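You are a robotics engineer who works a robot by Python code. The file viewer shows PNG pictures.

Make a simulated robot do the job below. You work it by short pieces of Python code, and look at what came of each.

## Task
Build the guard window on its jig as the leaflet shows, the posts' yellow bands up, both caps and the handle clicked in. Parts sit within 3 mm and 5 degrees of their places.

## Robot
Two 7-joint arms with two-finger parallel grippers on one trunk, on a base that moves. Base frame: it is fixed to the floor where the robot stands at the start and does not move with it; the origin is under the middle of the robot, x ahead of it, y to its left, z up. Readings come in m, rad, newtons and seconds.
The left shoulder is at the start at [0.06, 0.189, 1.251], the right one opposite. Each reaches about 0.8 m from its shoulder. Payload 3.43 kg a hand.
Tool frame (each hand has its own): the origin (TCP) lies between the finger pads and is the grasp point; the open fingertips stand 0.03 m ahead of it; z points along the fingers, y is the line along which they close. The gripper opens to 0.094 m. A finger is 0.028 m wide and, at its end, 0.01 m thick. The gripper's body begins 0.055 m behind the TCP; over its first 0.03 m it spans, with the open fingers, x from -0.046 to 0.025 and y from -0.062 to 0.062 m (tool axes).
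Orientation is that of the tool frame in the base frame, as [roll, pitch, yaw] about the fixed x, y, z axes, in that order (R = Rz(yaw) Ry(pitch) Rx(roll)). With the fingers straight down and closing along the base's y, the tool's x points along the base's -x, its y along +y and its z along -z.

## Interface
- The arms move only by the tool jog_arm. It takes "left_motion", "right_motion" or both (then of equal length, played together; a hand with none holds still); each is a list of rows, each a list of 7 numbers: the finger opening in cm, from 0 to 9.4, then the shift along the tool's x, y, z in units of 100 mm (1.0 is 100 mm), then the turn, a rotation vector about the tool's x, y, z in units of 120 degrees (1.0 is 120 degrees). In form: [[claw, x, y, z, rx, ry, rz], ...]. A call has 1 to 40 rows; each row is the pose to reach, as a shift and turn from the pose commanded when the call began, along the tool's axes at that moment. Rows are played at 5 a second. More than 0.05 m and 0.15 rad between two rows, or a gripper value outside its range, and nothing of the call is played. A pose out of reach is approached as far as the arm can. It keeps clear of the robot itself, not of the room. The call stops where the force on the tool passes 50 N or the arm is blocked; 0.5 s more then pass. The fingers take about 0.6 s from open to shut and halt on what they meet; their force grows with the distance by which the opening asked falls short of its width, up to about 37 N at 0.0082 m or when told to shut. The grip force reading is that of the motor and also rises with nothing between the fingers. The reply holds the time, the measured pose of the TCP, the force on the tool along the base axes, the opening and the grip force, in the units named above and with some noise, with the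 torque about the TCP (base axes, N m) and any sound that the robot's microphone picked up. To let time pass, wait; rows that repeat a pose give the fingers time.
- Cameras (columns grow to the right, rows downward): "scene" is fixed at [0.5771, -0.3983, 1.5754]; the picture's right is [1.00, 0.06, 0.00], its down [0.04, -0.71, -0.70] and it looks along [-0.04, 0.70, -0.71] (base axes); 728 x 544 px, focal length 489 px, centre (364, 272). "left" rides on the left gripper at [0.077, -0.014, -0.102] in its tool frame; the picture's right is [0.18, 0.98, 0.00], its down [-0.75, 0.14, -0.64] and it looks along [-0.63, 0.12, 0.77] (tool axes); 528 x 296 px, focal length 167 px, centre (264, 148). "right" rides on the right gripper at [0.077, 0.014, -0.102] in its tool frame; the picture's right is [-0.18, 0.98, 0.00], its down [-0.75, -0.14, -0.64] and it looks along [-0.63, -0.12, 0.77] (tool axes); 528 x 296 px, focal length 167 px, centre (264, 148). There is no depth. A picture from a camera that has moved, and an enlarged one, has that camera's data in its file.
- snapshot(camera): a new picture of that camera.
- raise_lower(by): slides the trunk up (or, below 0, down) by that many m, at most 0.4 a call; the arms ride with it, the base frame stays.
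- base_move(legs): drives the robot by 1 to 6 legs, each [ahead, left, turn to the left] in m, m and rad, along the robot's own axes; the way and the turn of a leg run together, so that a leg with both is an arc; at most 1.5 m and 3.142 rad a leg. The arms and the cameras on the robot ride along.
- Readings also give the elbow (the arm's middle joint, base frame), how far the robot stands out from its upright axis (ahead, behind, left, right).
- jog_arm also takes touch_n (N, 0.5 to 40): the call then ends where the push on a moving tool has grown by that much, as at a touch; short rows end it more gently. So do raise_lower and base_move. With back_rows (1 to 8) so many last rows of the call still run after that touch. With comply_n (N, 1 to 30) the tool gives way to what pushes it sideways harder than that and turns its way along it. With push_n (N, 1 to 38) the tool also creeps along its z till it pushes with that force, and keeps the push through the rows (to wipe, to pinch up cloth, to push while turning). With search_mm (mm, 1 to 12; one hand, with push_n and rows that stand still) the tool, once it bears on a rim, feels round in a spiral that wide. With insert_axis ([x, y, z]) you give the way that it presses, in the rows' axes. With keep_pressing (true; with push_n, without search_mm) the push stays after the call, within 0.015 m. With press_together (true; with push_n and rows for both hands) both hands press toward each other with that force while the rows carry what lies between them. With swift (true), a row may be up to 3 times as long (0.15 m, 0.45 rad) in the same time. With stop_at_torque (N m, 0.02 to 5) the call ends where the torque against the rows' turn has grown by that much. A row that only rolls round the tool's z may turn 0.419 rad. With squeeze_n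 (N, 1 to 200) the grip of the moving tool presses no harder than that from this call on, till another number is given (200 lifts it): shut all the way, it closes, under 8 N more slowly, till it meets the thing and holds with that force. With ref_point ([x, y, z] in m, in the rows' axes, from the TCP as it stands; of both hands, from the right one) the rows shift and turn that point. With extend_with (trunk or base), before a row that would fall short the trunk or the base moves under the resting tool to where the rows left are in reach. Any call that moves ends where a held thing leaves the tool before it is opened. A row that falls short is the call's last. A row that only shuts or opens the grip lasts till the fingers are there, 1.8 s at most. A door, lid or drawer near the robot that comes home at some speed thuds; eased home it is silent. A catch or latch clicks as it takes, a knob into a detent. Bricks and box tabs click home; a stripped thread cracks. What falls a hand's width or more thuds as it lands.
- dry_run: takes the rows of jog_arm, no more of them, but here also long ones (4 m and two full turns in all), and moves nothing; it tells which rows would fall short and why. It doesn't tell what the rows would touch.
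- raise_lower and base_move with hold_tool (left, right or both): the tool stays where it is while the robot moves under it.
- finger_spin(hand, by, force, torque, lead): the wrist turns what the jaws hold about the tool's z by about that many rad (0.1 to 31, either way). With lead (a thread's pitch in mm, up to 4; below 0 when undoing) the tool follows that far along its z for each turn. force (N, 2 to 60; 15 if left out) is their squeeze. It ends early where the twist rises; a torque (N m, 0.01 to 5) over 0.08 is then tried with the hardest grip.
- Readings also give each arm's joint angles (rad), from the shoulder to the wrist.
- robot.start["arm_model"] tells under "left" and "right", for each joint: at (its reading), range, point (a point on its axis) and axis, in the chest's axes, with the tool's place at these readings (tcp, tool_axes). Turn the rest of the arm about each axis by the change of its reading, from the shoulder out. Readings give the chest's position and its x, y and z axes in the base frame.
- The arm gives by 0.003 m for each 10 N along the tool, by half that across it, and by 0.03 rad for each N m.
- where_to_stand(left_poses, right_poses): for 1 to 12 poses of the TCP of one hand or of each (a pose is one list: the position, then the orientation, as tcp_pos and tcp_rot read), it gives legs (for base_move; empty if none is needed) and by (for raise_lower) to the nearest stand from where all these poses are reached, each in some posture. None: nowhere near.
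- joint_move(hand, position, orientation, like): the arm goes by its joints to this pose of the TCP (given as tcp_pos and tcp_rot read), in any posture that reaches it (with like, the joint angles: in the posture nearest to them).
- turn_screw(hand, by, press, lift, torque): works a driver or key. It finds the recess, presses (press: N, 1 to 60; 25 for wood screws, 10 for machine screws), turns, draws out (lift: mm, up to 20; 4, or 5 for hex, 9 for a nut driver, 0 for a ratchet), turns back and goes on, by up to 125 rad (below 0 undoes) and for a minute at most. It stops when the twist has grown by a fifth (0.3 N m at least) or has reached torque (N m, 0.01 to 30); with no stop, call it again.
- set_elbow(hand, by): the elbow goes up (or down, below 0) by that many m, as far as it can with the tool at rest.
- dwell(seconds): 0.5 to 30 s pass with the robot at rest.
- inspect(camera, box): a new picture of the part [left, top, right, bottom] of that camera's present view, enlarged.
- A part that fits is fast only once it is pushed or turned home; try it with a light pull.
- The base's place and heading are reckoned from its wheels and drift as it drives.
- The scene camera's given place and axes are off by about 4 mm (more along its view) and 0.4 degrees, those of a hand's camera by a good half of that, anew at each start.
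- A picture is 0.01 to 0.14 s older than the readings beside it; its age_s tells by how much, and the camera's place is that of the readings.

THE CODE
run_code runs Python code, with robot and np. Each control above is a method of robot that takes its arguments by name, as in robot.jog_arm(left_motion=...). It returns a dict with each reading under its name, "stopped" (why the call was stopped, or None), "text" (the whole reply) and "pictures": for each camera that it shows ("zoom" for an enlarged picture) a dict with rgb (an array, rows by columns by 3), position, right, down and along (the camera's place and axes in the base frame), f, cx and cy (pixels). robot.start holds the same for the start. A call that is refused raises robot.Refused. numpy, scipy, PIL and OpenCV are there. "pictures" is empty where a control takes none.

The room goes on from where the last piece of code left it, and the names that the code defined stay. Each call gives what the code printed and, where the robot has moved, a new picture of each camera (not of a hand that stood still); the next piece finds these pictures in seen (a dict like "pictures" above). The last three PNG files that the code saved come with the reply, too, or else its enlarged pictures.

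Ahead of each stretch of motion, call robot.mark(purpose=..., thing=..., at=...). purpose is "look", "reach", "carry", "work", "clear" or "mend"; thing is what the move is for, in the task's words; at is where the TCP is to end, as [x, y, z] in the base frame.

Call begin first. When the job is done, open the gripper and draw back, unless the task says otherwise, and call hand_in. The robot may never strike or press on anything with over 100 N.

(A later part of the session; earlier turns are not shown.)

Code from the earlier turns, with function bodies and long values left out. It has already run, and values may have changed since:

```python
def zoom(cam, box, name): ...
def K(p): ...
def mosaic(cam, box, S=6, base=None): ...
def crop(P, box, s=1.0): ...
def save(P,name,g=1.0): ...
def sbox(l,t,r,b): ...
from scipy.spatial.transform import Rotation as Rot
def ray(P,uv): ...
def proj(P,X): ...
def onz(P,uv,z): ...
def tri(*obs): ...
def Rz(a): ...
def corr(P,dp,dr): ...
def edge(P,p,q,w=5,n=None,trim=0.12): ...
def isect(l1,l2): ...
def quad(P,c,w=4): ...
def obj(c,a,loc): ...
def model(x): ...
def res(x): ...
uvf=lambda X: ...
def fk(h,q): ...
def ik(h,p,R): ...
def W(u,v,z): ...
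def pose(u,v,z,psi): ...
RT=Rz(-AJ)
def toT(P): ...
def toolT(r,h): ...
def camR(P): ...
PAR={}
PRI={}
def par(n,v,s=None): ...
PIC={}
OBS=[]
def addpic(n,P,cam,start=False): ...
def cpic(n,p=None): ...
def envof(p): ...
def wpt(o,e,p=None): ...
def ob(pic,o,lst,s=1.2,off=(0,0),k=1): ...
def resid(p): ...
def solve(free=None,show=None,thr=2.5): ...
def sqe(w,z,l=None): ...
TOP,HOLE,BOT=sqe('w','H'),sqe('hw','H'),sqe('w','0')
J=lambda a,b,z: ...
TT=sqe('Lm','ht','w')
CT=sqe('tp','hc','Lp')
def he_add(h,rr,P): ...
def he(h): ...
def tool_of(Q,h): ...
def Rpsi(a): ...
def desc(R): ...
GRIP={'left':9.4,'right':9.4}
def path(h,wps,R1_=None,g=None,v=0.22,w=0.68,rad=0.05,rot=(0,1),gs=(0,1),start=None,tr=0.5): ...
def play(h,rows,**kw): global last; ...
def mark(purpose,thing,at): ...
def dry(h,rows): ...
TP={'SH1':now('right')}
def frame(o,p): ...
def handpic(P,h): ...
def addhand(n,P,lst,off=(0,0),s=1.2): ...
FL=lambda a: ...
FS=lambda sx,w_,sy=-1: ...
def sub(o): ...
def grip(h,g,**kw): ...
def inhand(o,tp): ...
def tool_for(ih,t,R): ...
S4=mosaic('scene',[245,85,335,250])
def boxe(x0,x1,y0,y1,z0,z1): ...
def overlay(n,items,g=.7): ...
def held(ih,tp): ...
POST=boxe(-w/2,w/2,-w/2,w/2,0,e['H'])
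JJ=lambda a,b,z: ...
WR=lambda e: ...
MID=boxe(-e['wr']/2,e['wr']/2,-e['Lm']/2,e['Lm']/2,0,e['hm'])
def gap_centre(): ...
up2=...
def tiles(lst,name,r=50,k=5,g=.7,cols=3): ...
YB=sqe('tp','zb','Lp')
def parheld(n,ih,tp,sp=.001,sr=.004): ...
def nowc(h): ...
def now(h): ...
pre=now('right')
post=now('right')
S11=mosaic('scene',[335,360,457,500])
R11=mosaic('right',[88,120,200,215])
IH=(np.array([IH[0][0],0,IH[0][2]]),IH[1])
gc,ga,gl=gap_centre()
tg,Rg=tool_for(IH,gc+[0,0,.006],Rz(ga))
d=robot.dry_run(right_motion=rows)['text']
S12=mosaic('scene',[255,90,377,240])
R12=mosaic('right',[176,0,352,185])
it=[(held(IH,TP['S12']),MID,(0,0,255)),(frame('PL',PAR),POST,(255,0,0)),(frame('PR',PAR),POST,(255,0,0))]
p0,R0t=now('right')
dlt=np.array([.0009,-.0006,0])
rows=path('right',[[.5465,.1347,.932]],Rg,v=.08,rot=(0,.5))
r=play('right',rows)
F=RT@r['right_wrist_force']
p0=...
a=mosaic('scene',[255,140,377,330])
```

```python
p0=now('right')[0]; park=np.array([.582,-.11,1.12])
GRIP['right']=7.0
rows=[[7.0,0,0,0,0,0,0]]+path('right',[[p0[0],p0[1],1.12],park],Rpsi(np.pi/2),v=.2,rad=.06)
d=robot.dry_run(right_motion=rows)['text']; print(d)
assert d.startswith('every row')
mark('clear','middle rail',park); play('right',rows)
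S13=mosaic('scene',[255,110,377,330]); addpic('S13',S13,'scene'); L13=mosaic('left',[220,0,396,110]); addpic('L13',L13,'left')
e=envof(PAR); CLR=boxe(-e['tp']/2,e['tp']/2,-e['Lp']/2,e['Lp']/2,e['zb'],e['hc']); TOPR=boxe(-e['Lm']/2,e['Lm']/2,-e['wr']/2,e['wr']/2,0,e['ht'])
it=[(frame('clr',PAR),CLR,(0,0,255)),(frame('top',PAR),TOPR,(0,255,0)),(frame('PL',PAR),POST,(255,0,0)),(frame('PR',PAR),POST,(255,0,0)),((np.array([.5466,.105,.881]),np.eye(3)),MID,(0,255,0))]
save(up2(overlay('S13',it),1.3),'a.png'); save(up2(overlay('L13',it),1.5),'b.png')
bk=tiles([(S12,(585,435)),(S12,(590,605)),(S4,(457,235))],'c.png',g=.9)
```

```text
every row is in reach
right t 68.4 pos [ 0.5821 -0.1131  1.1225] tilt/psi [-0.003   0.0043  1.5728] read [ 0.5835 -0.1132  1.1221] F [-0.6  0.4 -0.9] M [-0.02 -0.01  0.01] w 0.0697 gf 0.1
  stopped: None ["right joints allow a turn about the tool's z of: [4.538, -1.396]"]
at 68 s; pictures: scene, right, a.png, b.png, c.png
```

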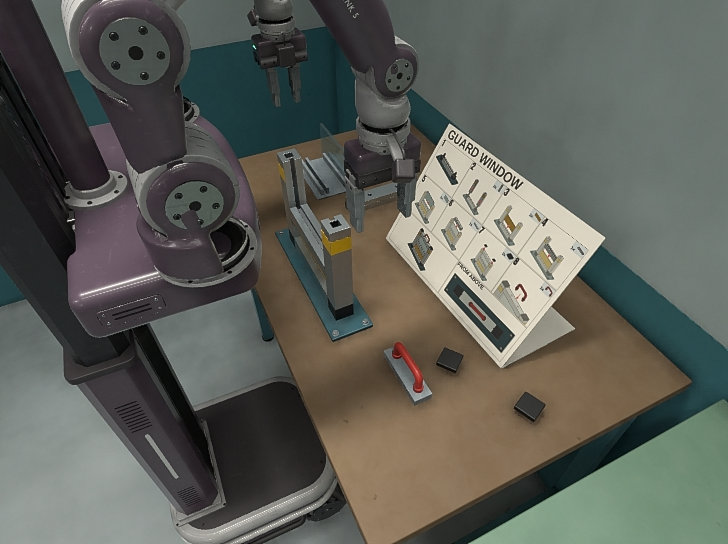

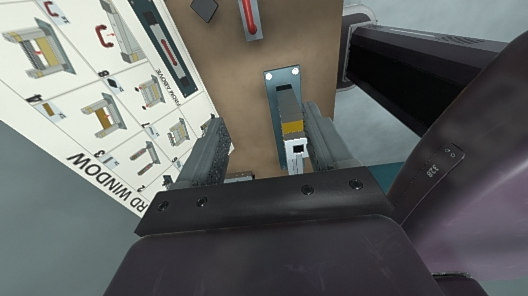

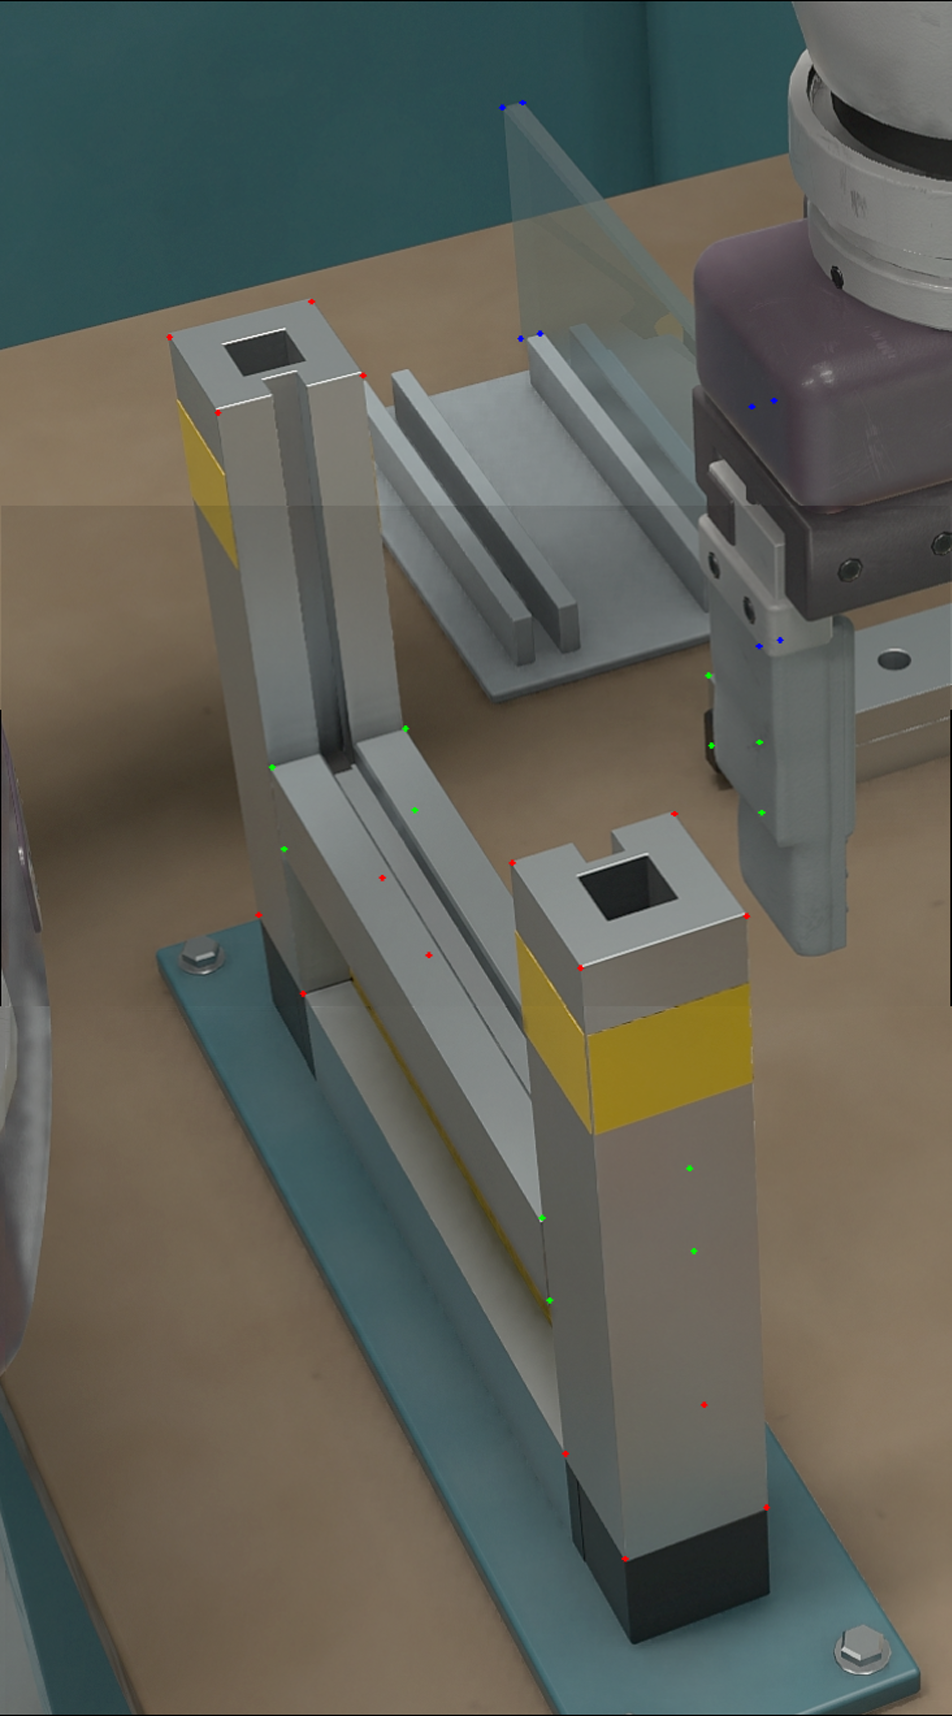

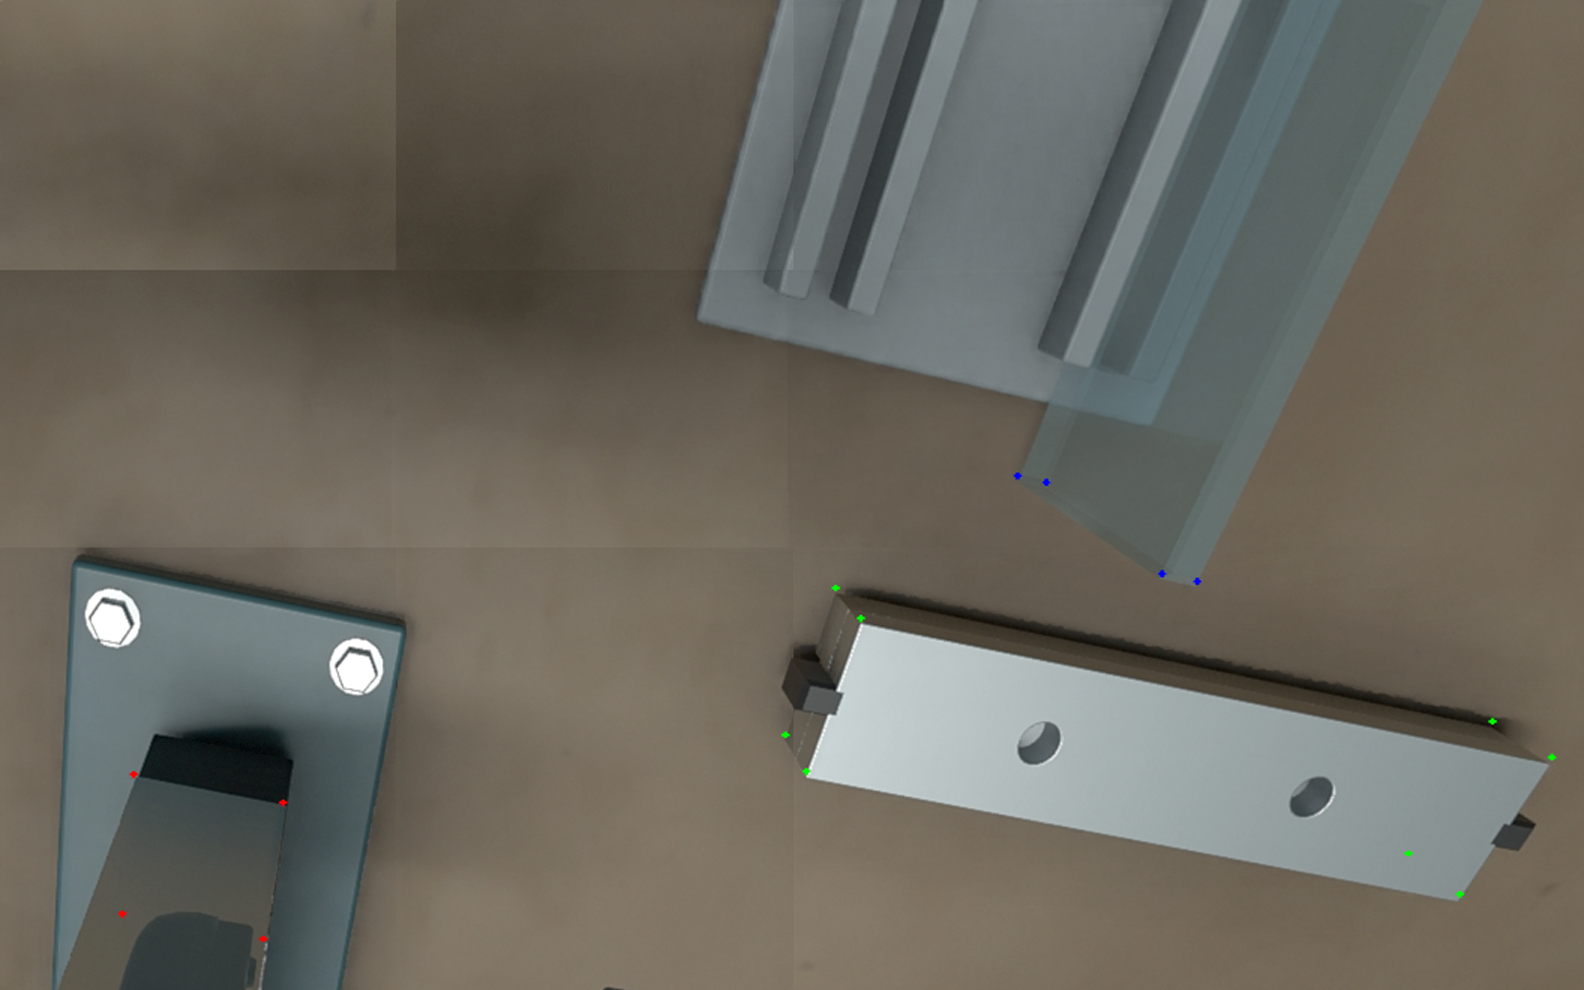

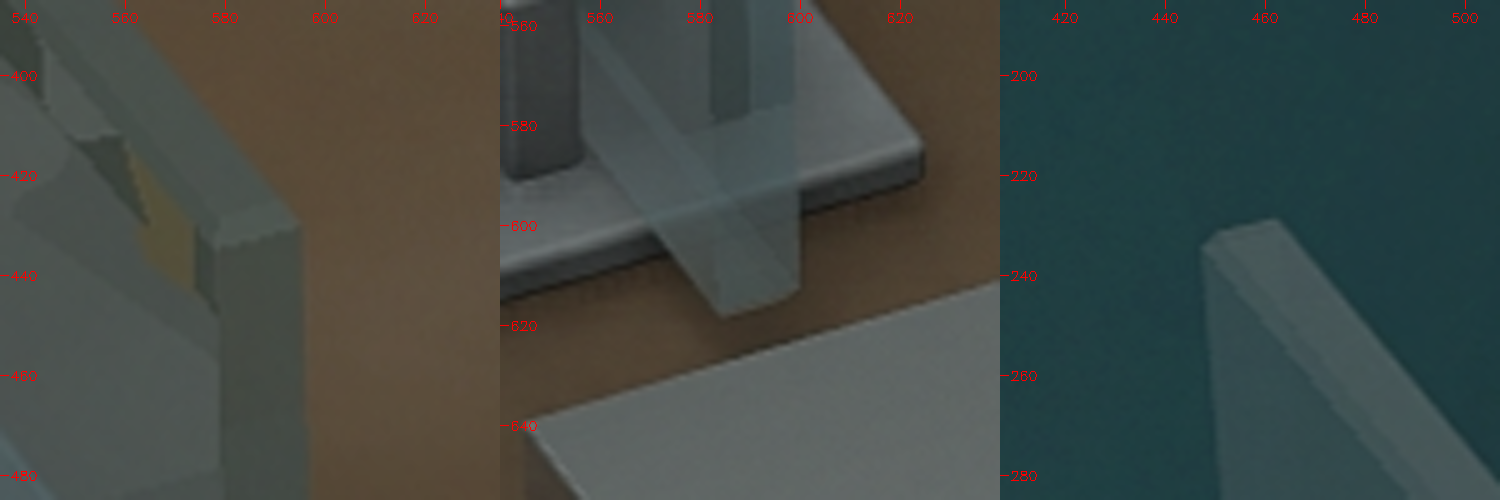

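```python
ob('S12','clr',[(CT[0],bk(218,249)),(CT[1],bk(301,225)),(YB[0],bk(721,313)),(YB[1],bk(800,290))],1); ob('S4','clr',[(CT[3],bk(1201,246))],1)
ob('L13','clr',[(CT[1],(1197,584)),(YB[0],(1019,479))],2,k=1.5)
ob('L13','top',[('-hd/2,0,ht',(1040,743)),('hd/2,0,ht',(1312,797)),(WR(TT[0]),(806,777)),(WR(TT[3]),(861,624)),(WR(TT[1]),(1457,901)),(WR(TT[2]),(1550,764))],1.2,k=1.5)
ob('L13','jig',[('-bx,by,bz',(111,622)),('bx,by,bz',(356,670))],1.2,k=1.5)
solve(show=['yel','clr','hc','top','left','n_L13'],thr=4)
c=PAR['clr']; tg=wpt('clr','0,-.029,hc+.0085')
rows=path('left',[tg+[0,0,.12],tg],Rpsi(c[2]-np.pi/2),rad=.07,rot=(0,.8))
d=robot.dry_run(left_motion=rows)['text']; print(d,len(rows)); assert d.startswith('every row')
mark('reach','clear panel',tg); play('left',rows); print(tg)
pre=now('left'); assert abs(pre[0][0]-tg[0])<.003
r=grip('left',0); post=now('left'); TP['S14']=((pre[0]+post[0])/2,post[1])
S14=mosaic('scene',[280,80,402,171]); addpic('S14',S14,'scene')
save(up2(overlay('S14',[(frame('clr',PAR),CLR,(0,0,255))]),1.5),'a.png')
```

```text
rms 0.63 n 330
yel [ 0.6722  0.4554 -0.0041] +- [0.0004 0.0005 0.0025]
clr [0.7422 0.455  0.0009] +- [0.0004 0.0005 0.0021]
hc [0.1008] +- [0.0005]
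top [0.803  0.2934 0.0066] +- [0.0004 0.0004 0.0013]
left [-0.0009 -0.0001 -0.0004 -0.0011  0.0009  0.0001] +- [0.0001 0.0003 0.0004 0.001  0.0009 0.0007]
n_L13 [-0.     -0.0001 -0.0001  0.0004 -0.     -0.0002] +- [0.0002 0.0002 0.0002 0.0005 0.0005 0.0005]
every row is in reach 10
left t 71.5 pos [0.7432 0.4274 0.888 ] tilt/psi [ 0.0024  0.0004 -1.569 ] read [0.7421 0.4266 0.8889] F [-0.2  0.4 -0.1] M [ 0.02 -0.03 -0.03] w 0.0324 gf 0.0
  stopped: None ["left joints allow a turn about the tool's z of: [1.047, -4.887]"]
[0.7422 0.426  0.8894]
left t 72.0 pos [0.744  0.4264 0.8882] tilt/psi [-0.0003  0.0007 -1.5707] read [0.7425 0.4262 0.8888] F [-0.8  0.4  0.8] M [-0.01  0.03 -0.01] w 0.0072 gf 36.9
  stopped: None ['left_mean force: [-0.08, 0.23, 0.1]', 'right_mean force: [0.23, 0.1, 0.13]', "left joints allow a turn about the tool's z of: [1.047, -4.887]"]
at 72 s; pictures: scene, left, a.png
```

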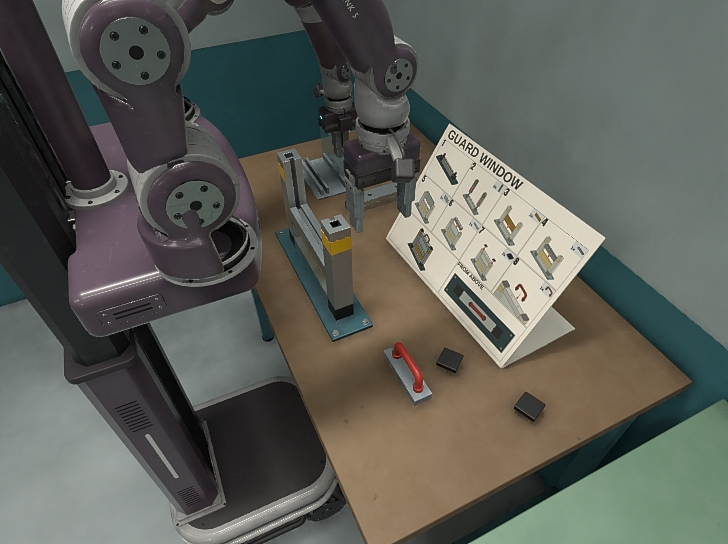

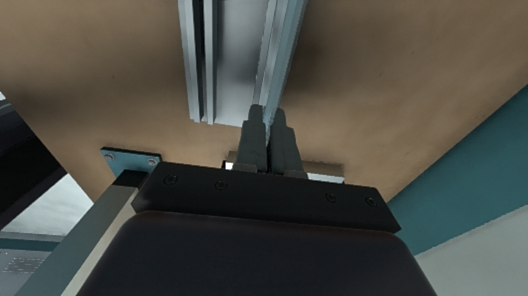

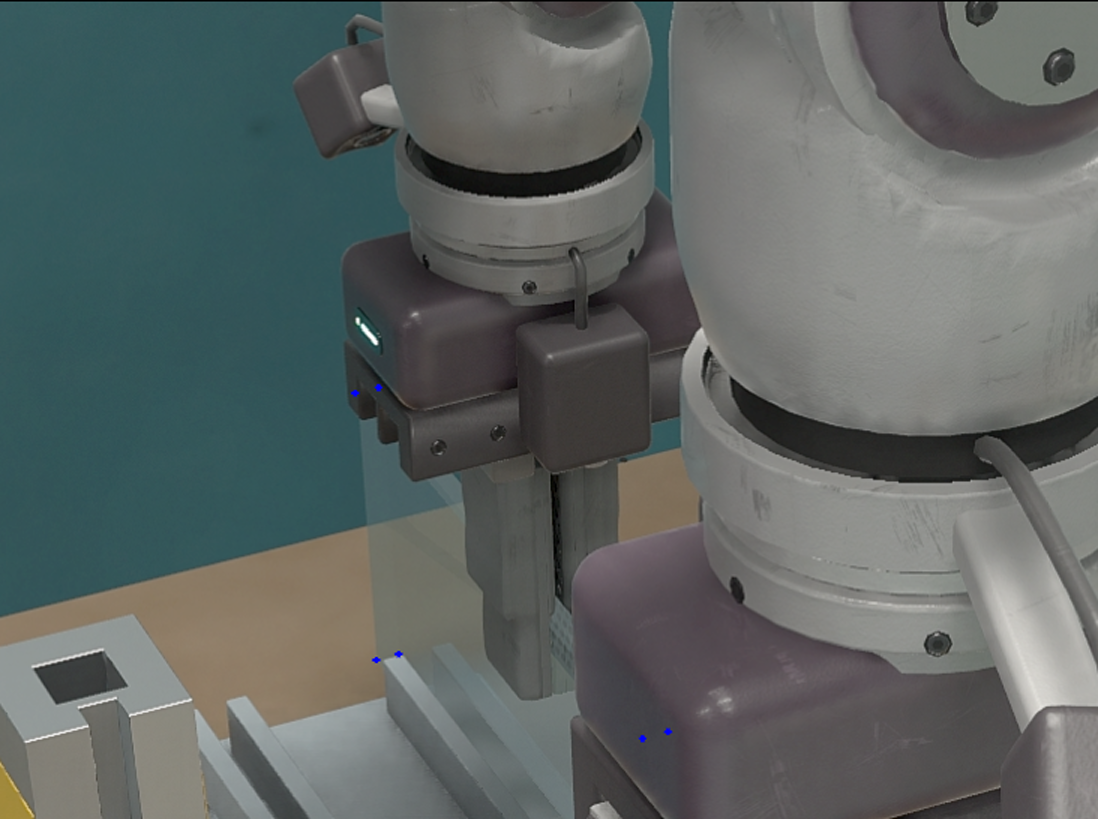

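```python
IH=inhand('clr',TP['S14']); print(IH); IH=(np.array([IH[0][0],0,IH[0][2]]),IH[1])
gc,ga,gl=gap_centre()
tg,Rg=tool_for(IH,gc+[0,0,.008-.004],Rz(ga)); print(tg,desc(Rg))
p0=now('left')[0]
rows=path('left',[p0+[0,0,.13],[.655,.22,1.17],[tg[0],tg[1],1.17],tg],Rg,rad=[.08,.08,.025],rot=(.2,.85),v=.21)
d=robot.dry_run(left_motion=rows)['text']; print(d); assert d.startswith('every row')
mark('carry','clear panel',tg-[0,0,.13]); play('left',rows)
R15=mosaic('right',[250,110,338,185]); S15=mosaic('scene',[255,90,377,240]); TP['S15']=now('left')
addpic('R15',R15,'right');addpic('S15',S15,'scene')
e=envof(PAR); CLR=boxe(-e['tp']/2,e['tp']/2,-e['Lp']/2,e['Lp']/2,e['zb'],e['hc'])
it=[(held(IH,TP['S15']),CLR,(0,0,255)),(frame('PL',PAR),POST,(255,0,0)),(frame('PR',PAR),POST,(255,0,0))]
save(up2(overlay('S15',it),1.5),'b.png')
parheld('chd',IH,TP['S15']); print(PAR['chd'])
pj=lambda n,o,e_:proj(cpic(n),wpt(o,e_))
bk=tiles([(S15,pj('S15','chd','0,-Lp/2,hc')),(S15,pj('S15','chd','0,-Lp/2,0')),(S15,pj('S15','chd','0,Lp/2,0')),(R15,pj('R15','chd','0,-Lp/2,0'))],'a.png',cols=2,g=.85)
```

```text
(array([ 0.0282, -0.0006,  0.1084]), array([[ 0.0004,  1.    ,  0.0013],
       [ 1.    , -0.0004, -0.0017],
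       [-0.0017,  0.0013, -1.    ]]))
[0.5468 0.0766 1.1366] [ 0.0013  0.0017 -1.571 ]
every row is in reach
left t 76.5 pos [0.5476 0.0769 1.1352] tilt/psi [-0.0019 -0.0003 -1.5711] read [0.5463 0.0772 1.1358] F [-0.8  0.6 -1.8] M [-0.07  0.    0.03] w 0.0072 gf 37.4
  stopped: None ["left joints allow a turn about the tool's z of: [2.094, -3.84]"]
[ 0.547   0.1051  1.0271 -0.0023 -0.0026  0.0012]
at 77 s; pictures: scene, left, b.png, a.png
```

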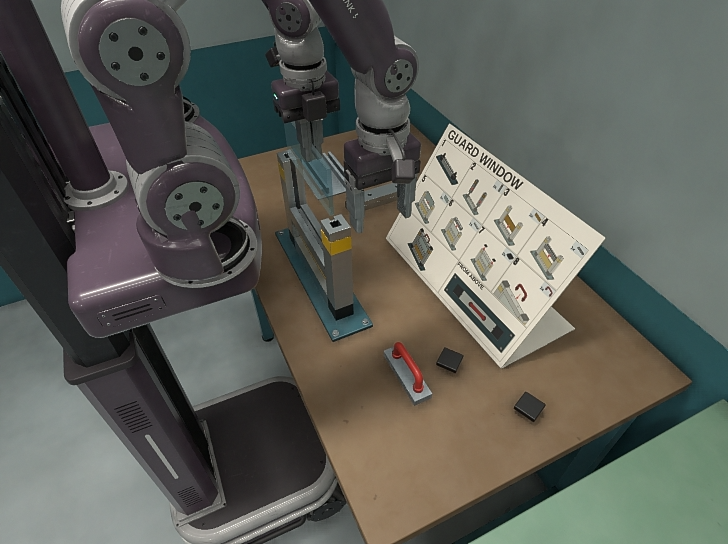

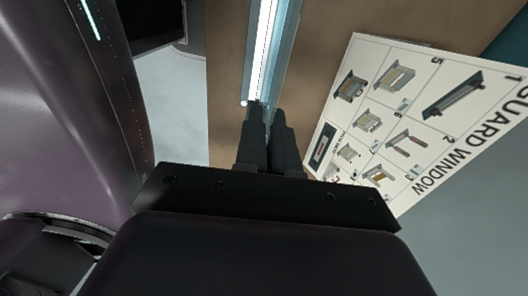

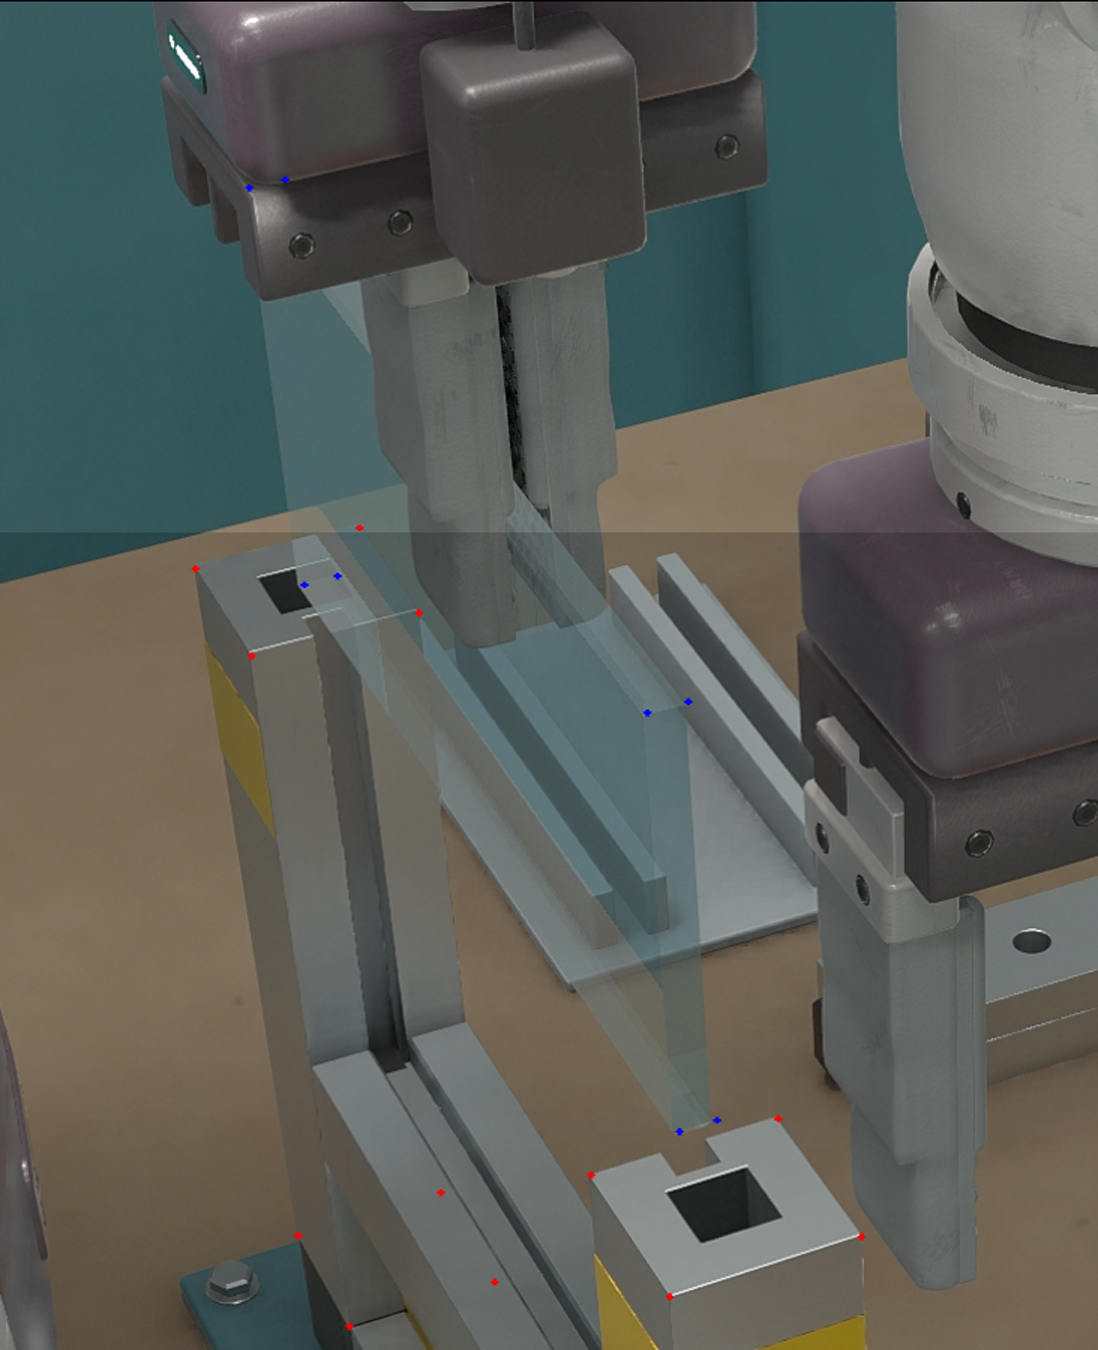

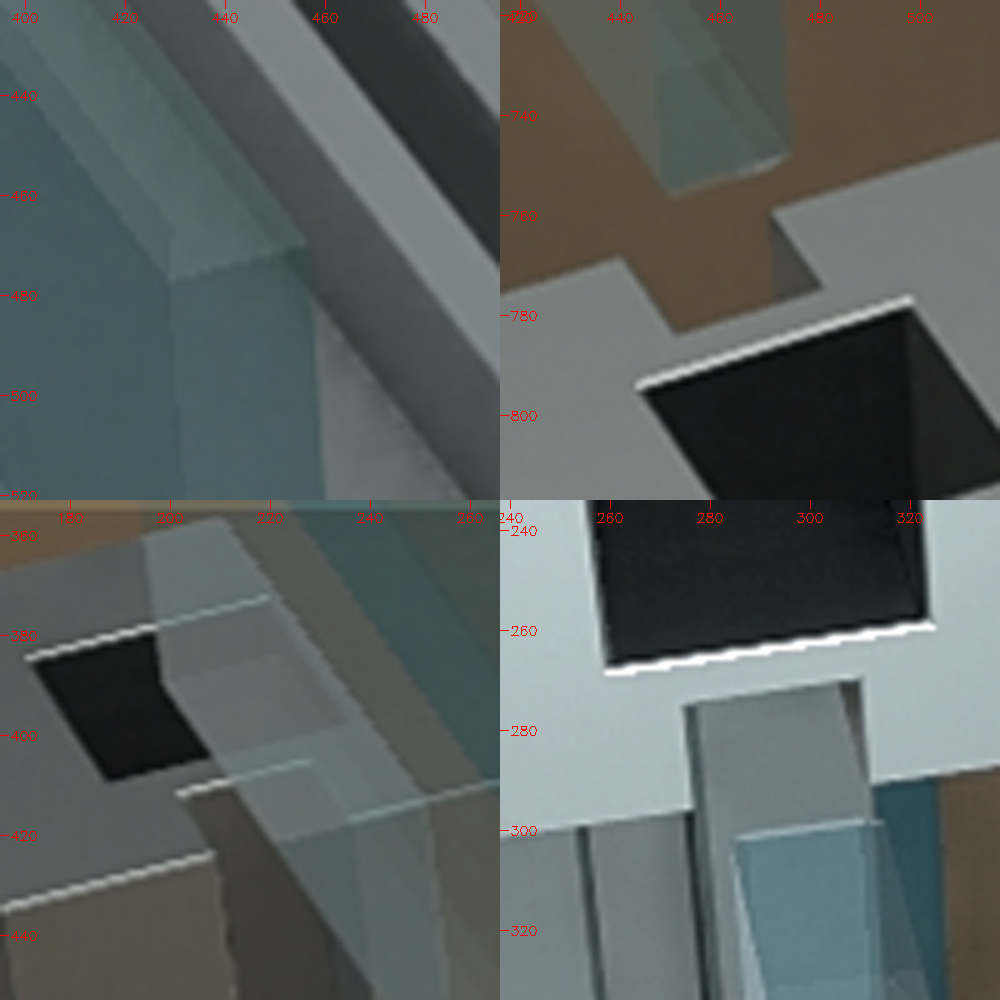

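```python
parheld('chd',IH,TP['S15'],sp=.0012,sr=.004); PRI['chd']=(PRI['chd'][0],np.array([.002,.0008,.0008,.004,.015,.005]))
NP=[0]
def refit_posts(pic,which=('PL','PR')):
    NP[0]+=1
    for o in which:
        old=f'{o}_{NP[0]}'; PAR[old]=PAR[o].copy(); PRI[old]=PRI[o]; OBS[:]=[(a,old if b==o else b,c,d,e_) for a,b,c,d,e_ in OBS]
        P=PIC[pic][0]; c=cpic(pic)
        ob(pic,o,list(zip(HOLE,quad(P,[proj(c,wpt(o,x)) for x in HOLE],4))),1)
refit_posts('S15',('PR',))
ob('S15','PR',[('-gw/2,w/2,H',bk(621,257)),('gw/2,w/2,H',bk(772,212)),('gw/2,w/2-gd,H',bk(823,287)),('-gw/2,w/2-gd,H',bk(674,335))],1)
ob('S15','chd',[(CT[0],bk(172,280)),(CT[1],bk(306,244)),(YB[0],bk(662,186)),(YB[1],bk(790,151)),(YB[3],bk(162,680))],1)
ob('R15','chd',[(YB[1],bk(735,843)),(YB[0],bk(885,826))],1)
ob('R15','PR',[('gw/2,w/2-gd,H',bk(684,706)),('-gw/2,w/2-gd,H',bk(862,679)),('-gw/2,w/2,H',bk(870,784)),('gw/2,w/2,H',bk(692,810))],1)
solve(free=['PR','chd','n_R15'],thr=4); print(gap_centre())
print(wpt('chd','0,-Lp/2,zb'),wpt('PR','0,w/2-gd,H'),wpt('chd','0,Lp/2,zb'),wpt('PL','0,-w/2+gd,H'))
print(pj('S15','PL','-gw/2,-w/2,H'),bk(212,856),pj('S15','PL','-gw/2,-w/2+gd,H'),bk(177,796))
```

```text
rms 0.62 n 349
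PR [ 0.5464 -0.0148  0.825   0.0024 -0.0007  0.0106] +- [0.0005 0.0005 0.0002 0.0027 0.0025 0.0083]
chd [0.5456 0.1053 1.0275 0.0008 0.0029 0.0015] +- [0.0002 0.0004 0.0004 0.0015 0.0029 0.0017]
(array([0.5464, 0.1047, 1.0243]), np.float64(-0.0024358739556325187), np.float64(0.21635190381767905))
[ 0.5457 -0.0019  1.0337] [ 0.5461 -0.0034  1.0243] [0.5454 0.2125 1.0339] [0.5466 0.2129 1.0242]
[210.3151 424.7708] (208.4, 424.2) [202.5128 413.0257] (201.4, 412.2)
at 77 s; pictures: none, as the robot has not moved
```

```python
p0,R0t=now('left'); dlt=np.array([.0007,-.0004,0])
r=play('left',path('left',[p0+dlt-[0,0,.003],p0+dlt-[0,0,.026]],v=.025,rad=.002,tr=.2),touch_n=5)
a=mosaic('scene',[255,110,377,240]); save(up2(a['rgb'],1.5),'a.png',.7)
```

```text
left t 78.4 pos [0.5465 0.0774 1.1096] tilt/psi [-0.0009 -0.0007 -1.5696] read [0.5457 0.0762 1.1106] F [-0.2  0.5 -1.8] M [-0.04 -0.01 -0.01] w 0.0072 gf 36.9
  stopped: None ["left joints allow a turn about the tool's z of: [2.094, -3.84]"]
at 78 s; pictures: scene, left, a.png
```

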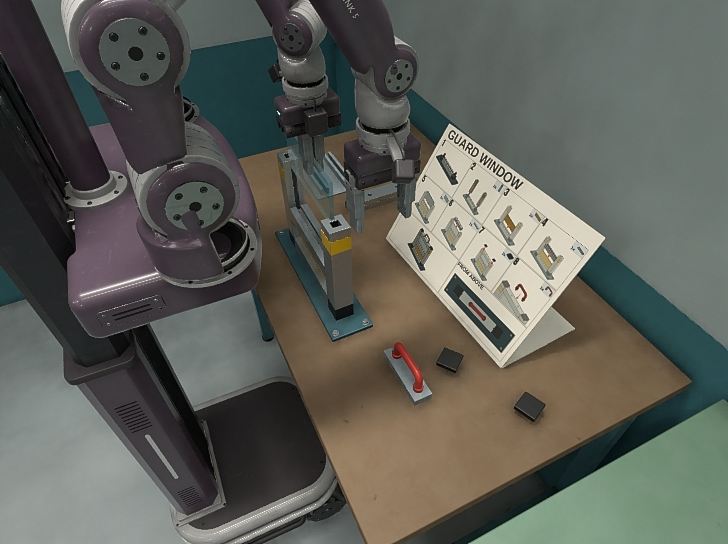

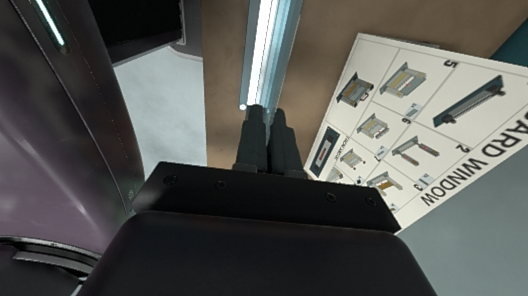

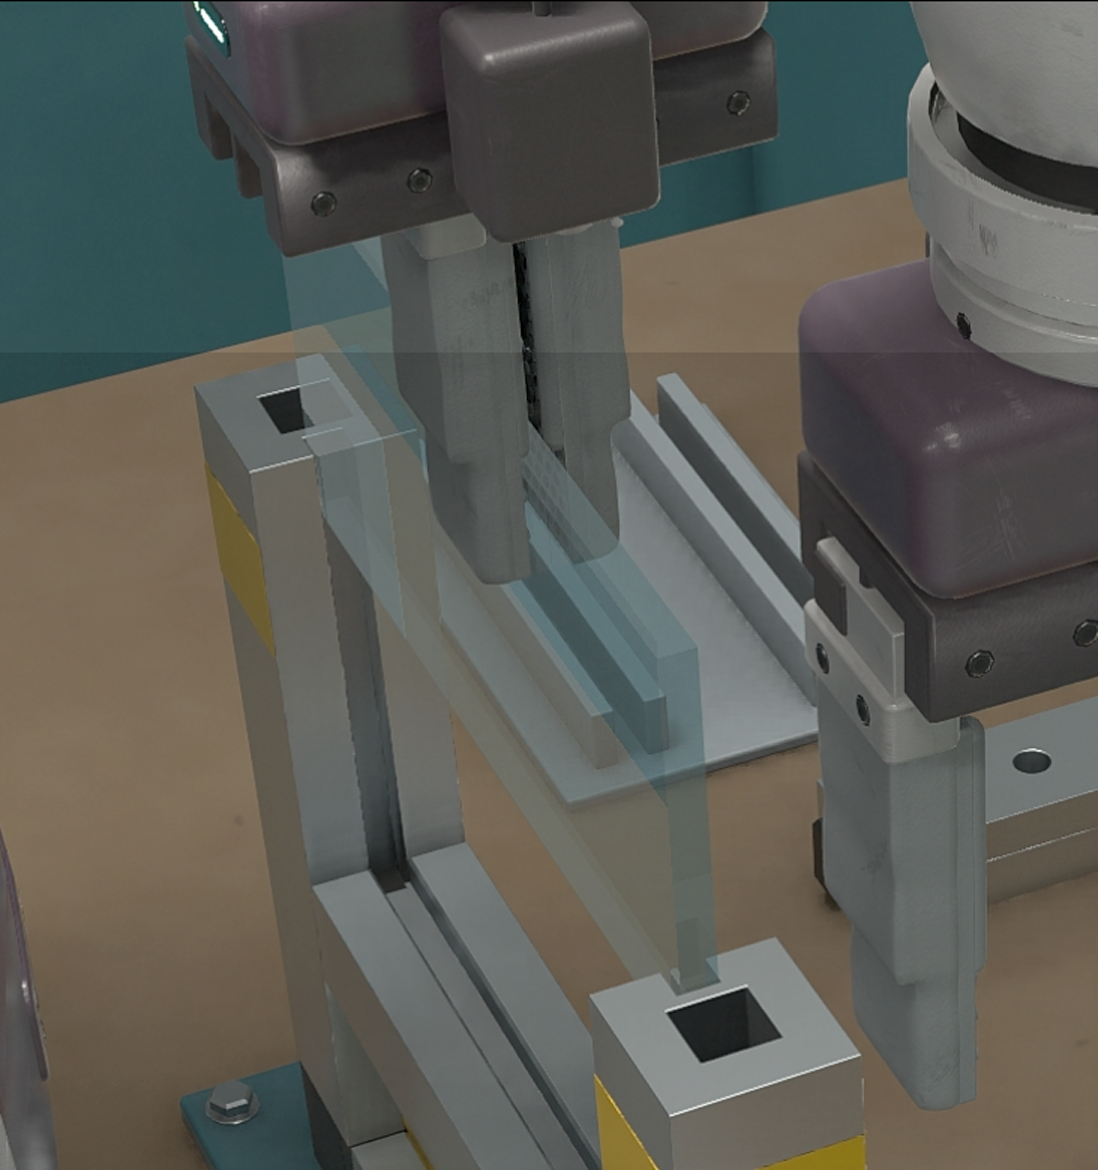

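```python
p0=now('left')[0]
r=play('left',path('left',[[p0[0],p0[1],1.023]],v=.08))
F=RT@r['left_wrist_force']
if r['stopped'] is None and np.linalg.norm(F)<7:
    p0=now('left')[0]
    play('left',path('left',[p0-[0,0,.024]],v=.025,tr=.2),touch_n=6)
a=mosaic('scene',[255,130,377,330]); save(up2(a['rgb'],1.3),'a.png',.7)
```

```text
left t 80.5 pos [0.547  0.0762 1.0237] tilt/psi [ 0.0027 -0.0007 -1.5701] read [0.5458 0.0746 1.0236] F [ 1.   1.2 -1.8] M [-0.02 -0.04 -0.02] w 0.0072 gf 37.0
  stopped: None ["left joints allow a turn about the tool's z of: [2.094, -3.84]"]
left t 82.2 pos [0.5453 0.0761 1.0076] tilt/psi [ 0.0012 -0.0011 -1.572 ] read [0.545  0.0769 1.0078] F [ 1.3 -0.3 -1.3] M [-0.09 -0.01 -0.08] w 0.0072 gf 37.1
  stopped: stopped in row 6 (left hand): the force on the tool changed by as much as was asked; the commanded pose now lies on the row's line, as far along as the tool got ["left joints allow a turn about the tool's z of: [2.094, -3.84]", "stopped in row 6 (left hand): the force on the tool changed by as much as was asked; the commanded pose now lies on the row's line, as far along as the tool got"]
at 82 s; pictures: scene, left, a.png
```

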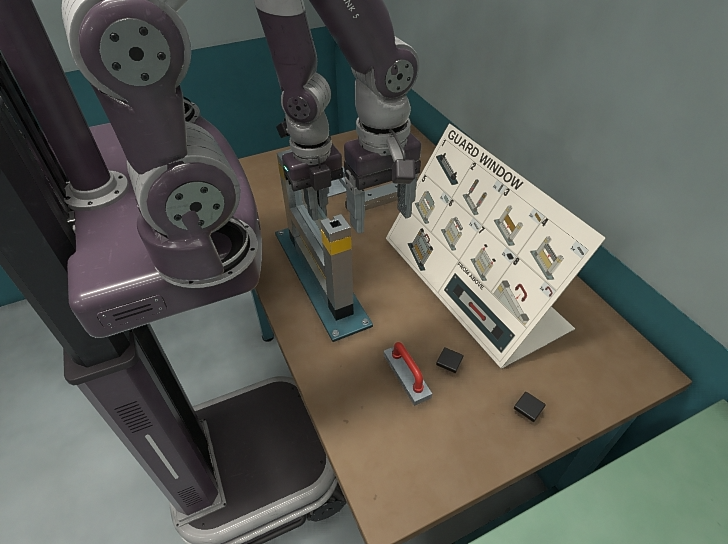

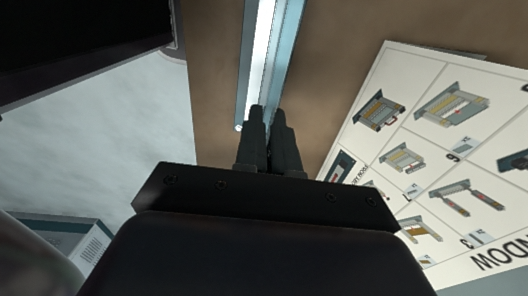

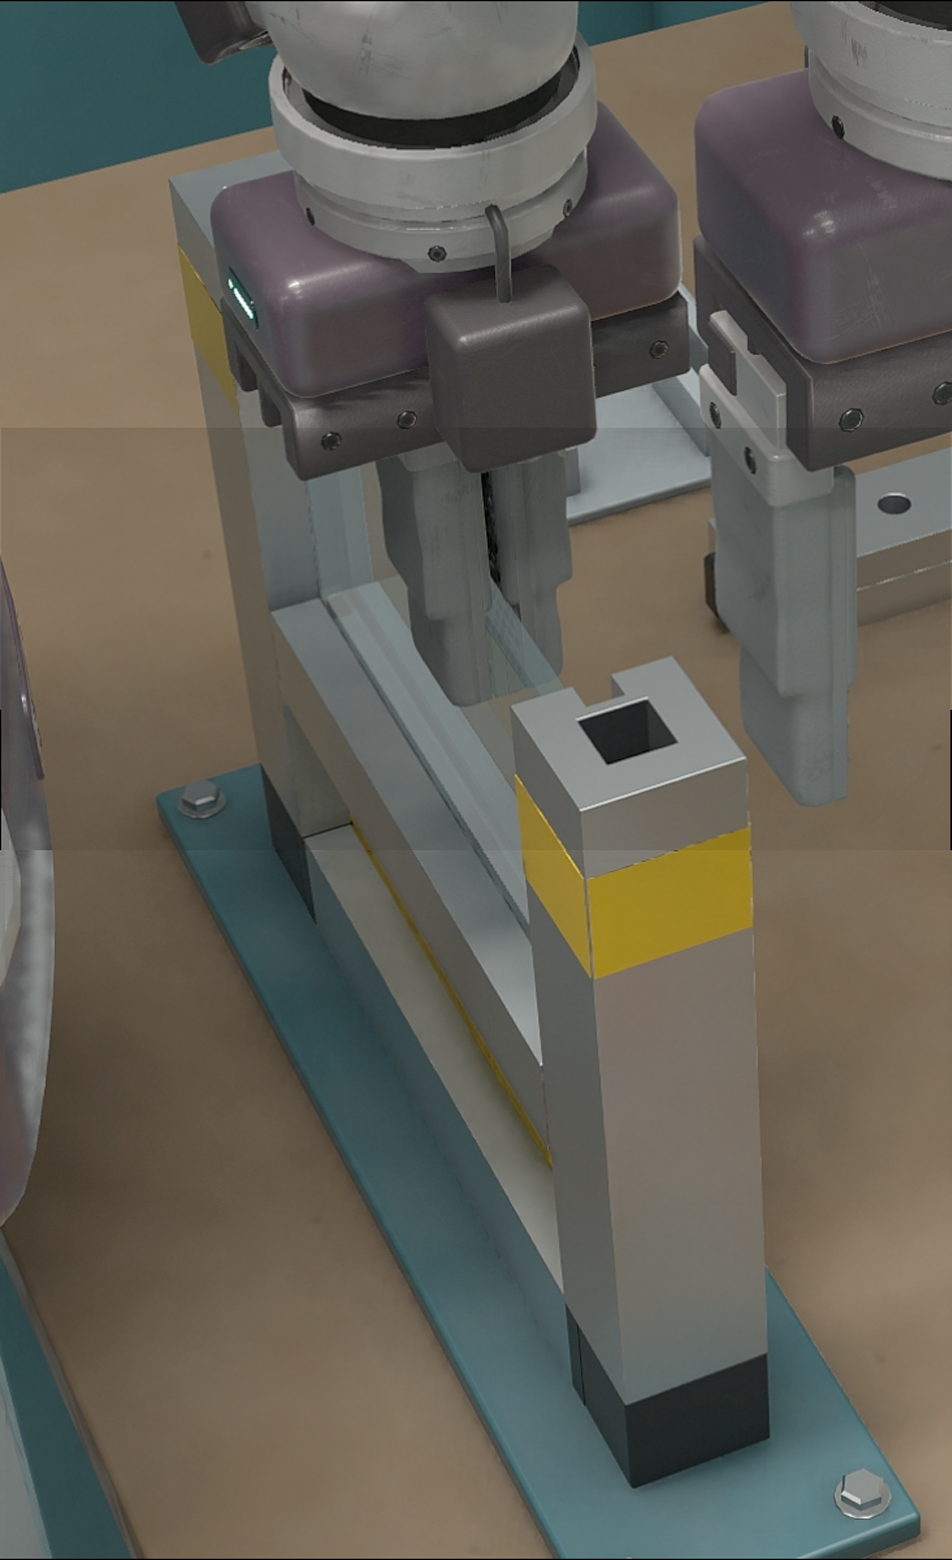

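```python
p0=now('left')[0]; up=p0+[0,0,.05]
GRIP['left']=3.2
mark('clear','clear panel',up); play('left',[[3.2,0,0,0,0,0,0]]+path('left',[up],v=.2))
t_=PAR['top']; tg=wpt('top','0,0,ht+.008')
rows=path('left',[[.69,.22,1.07],tg+[0,0,.13],tg],Rpsi(t_[2]),g=6.2,rad=[.09,.07],rot=(0.05,.85),gs=(0,.6))
d=robot.dry_run(left_motion=rows)['text']; print(d,len(rows)); assert d.startswith('every row')
mark('reach','top rail',tg); play('left',rows); print(tg)
S16=mosaic('scene',[255,130,377,330]); addpic('S16',S16,'scene'); L16=mosaic('left',[176,0,352,185]); addpic('L16',L16,'left')
it=[((np.array([.5464,.1048,.899]),np.eye(3)),CLR,(0,0,255)),(frame('PL',PAR),POST,(255,0,0)),(frame('PR',PAR),POST,(255,0,0))]
save(up2(overlay('S16',it),1.3),'a.png'); e=envof(PAR)
save(overlay('L16',[(frame('top',PAR),TOPR+[(np.array([-e['hd']/2,0,e['ht']]),np.array([e['hd']/2,0,e['ht']]))],(0,255,0))]),'b.png')
```

```text
left t 83.8 pos [0.5473 0.0749 1.0575] tilt/psi [ 0.0002 -0.0006 -1.5728] read [0.5466 0.0739 1.0583] F [ 0.5 -0.4 -0.1] M [-0.02  0.    0.  ] w 0.0325 gf 0.0
  stopped: None ["left joints allow a turn about the tool's z of: [2.094, -3.84]"]
every row is in reach 18
left t 87.7 pos [0.8019 0.2977 0.8173] tilt/psi [0.0018 0.0009 0.0047] read [0.8016 0.2971 0.8168] F [ 0.7 -0.3 -0.5] M [0.   0.01 0.01] w 0.0603 gf 0.0
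  stopped: None ["left joints allow a turn about the tool's z of: [2.793, -2.967]"]
[0.803  0.2934 0.8171]
at 88 s; pictures: scene, left, a.png, b.png
```

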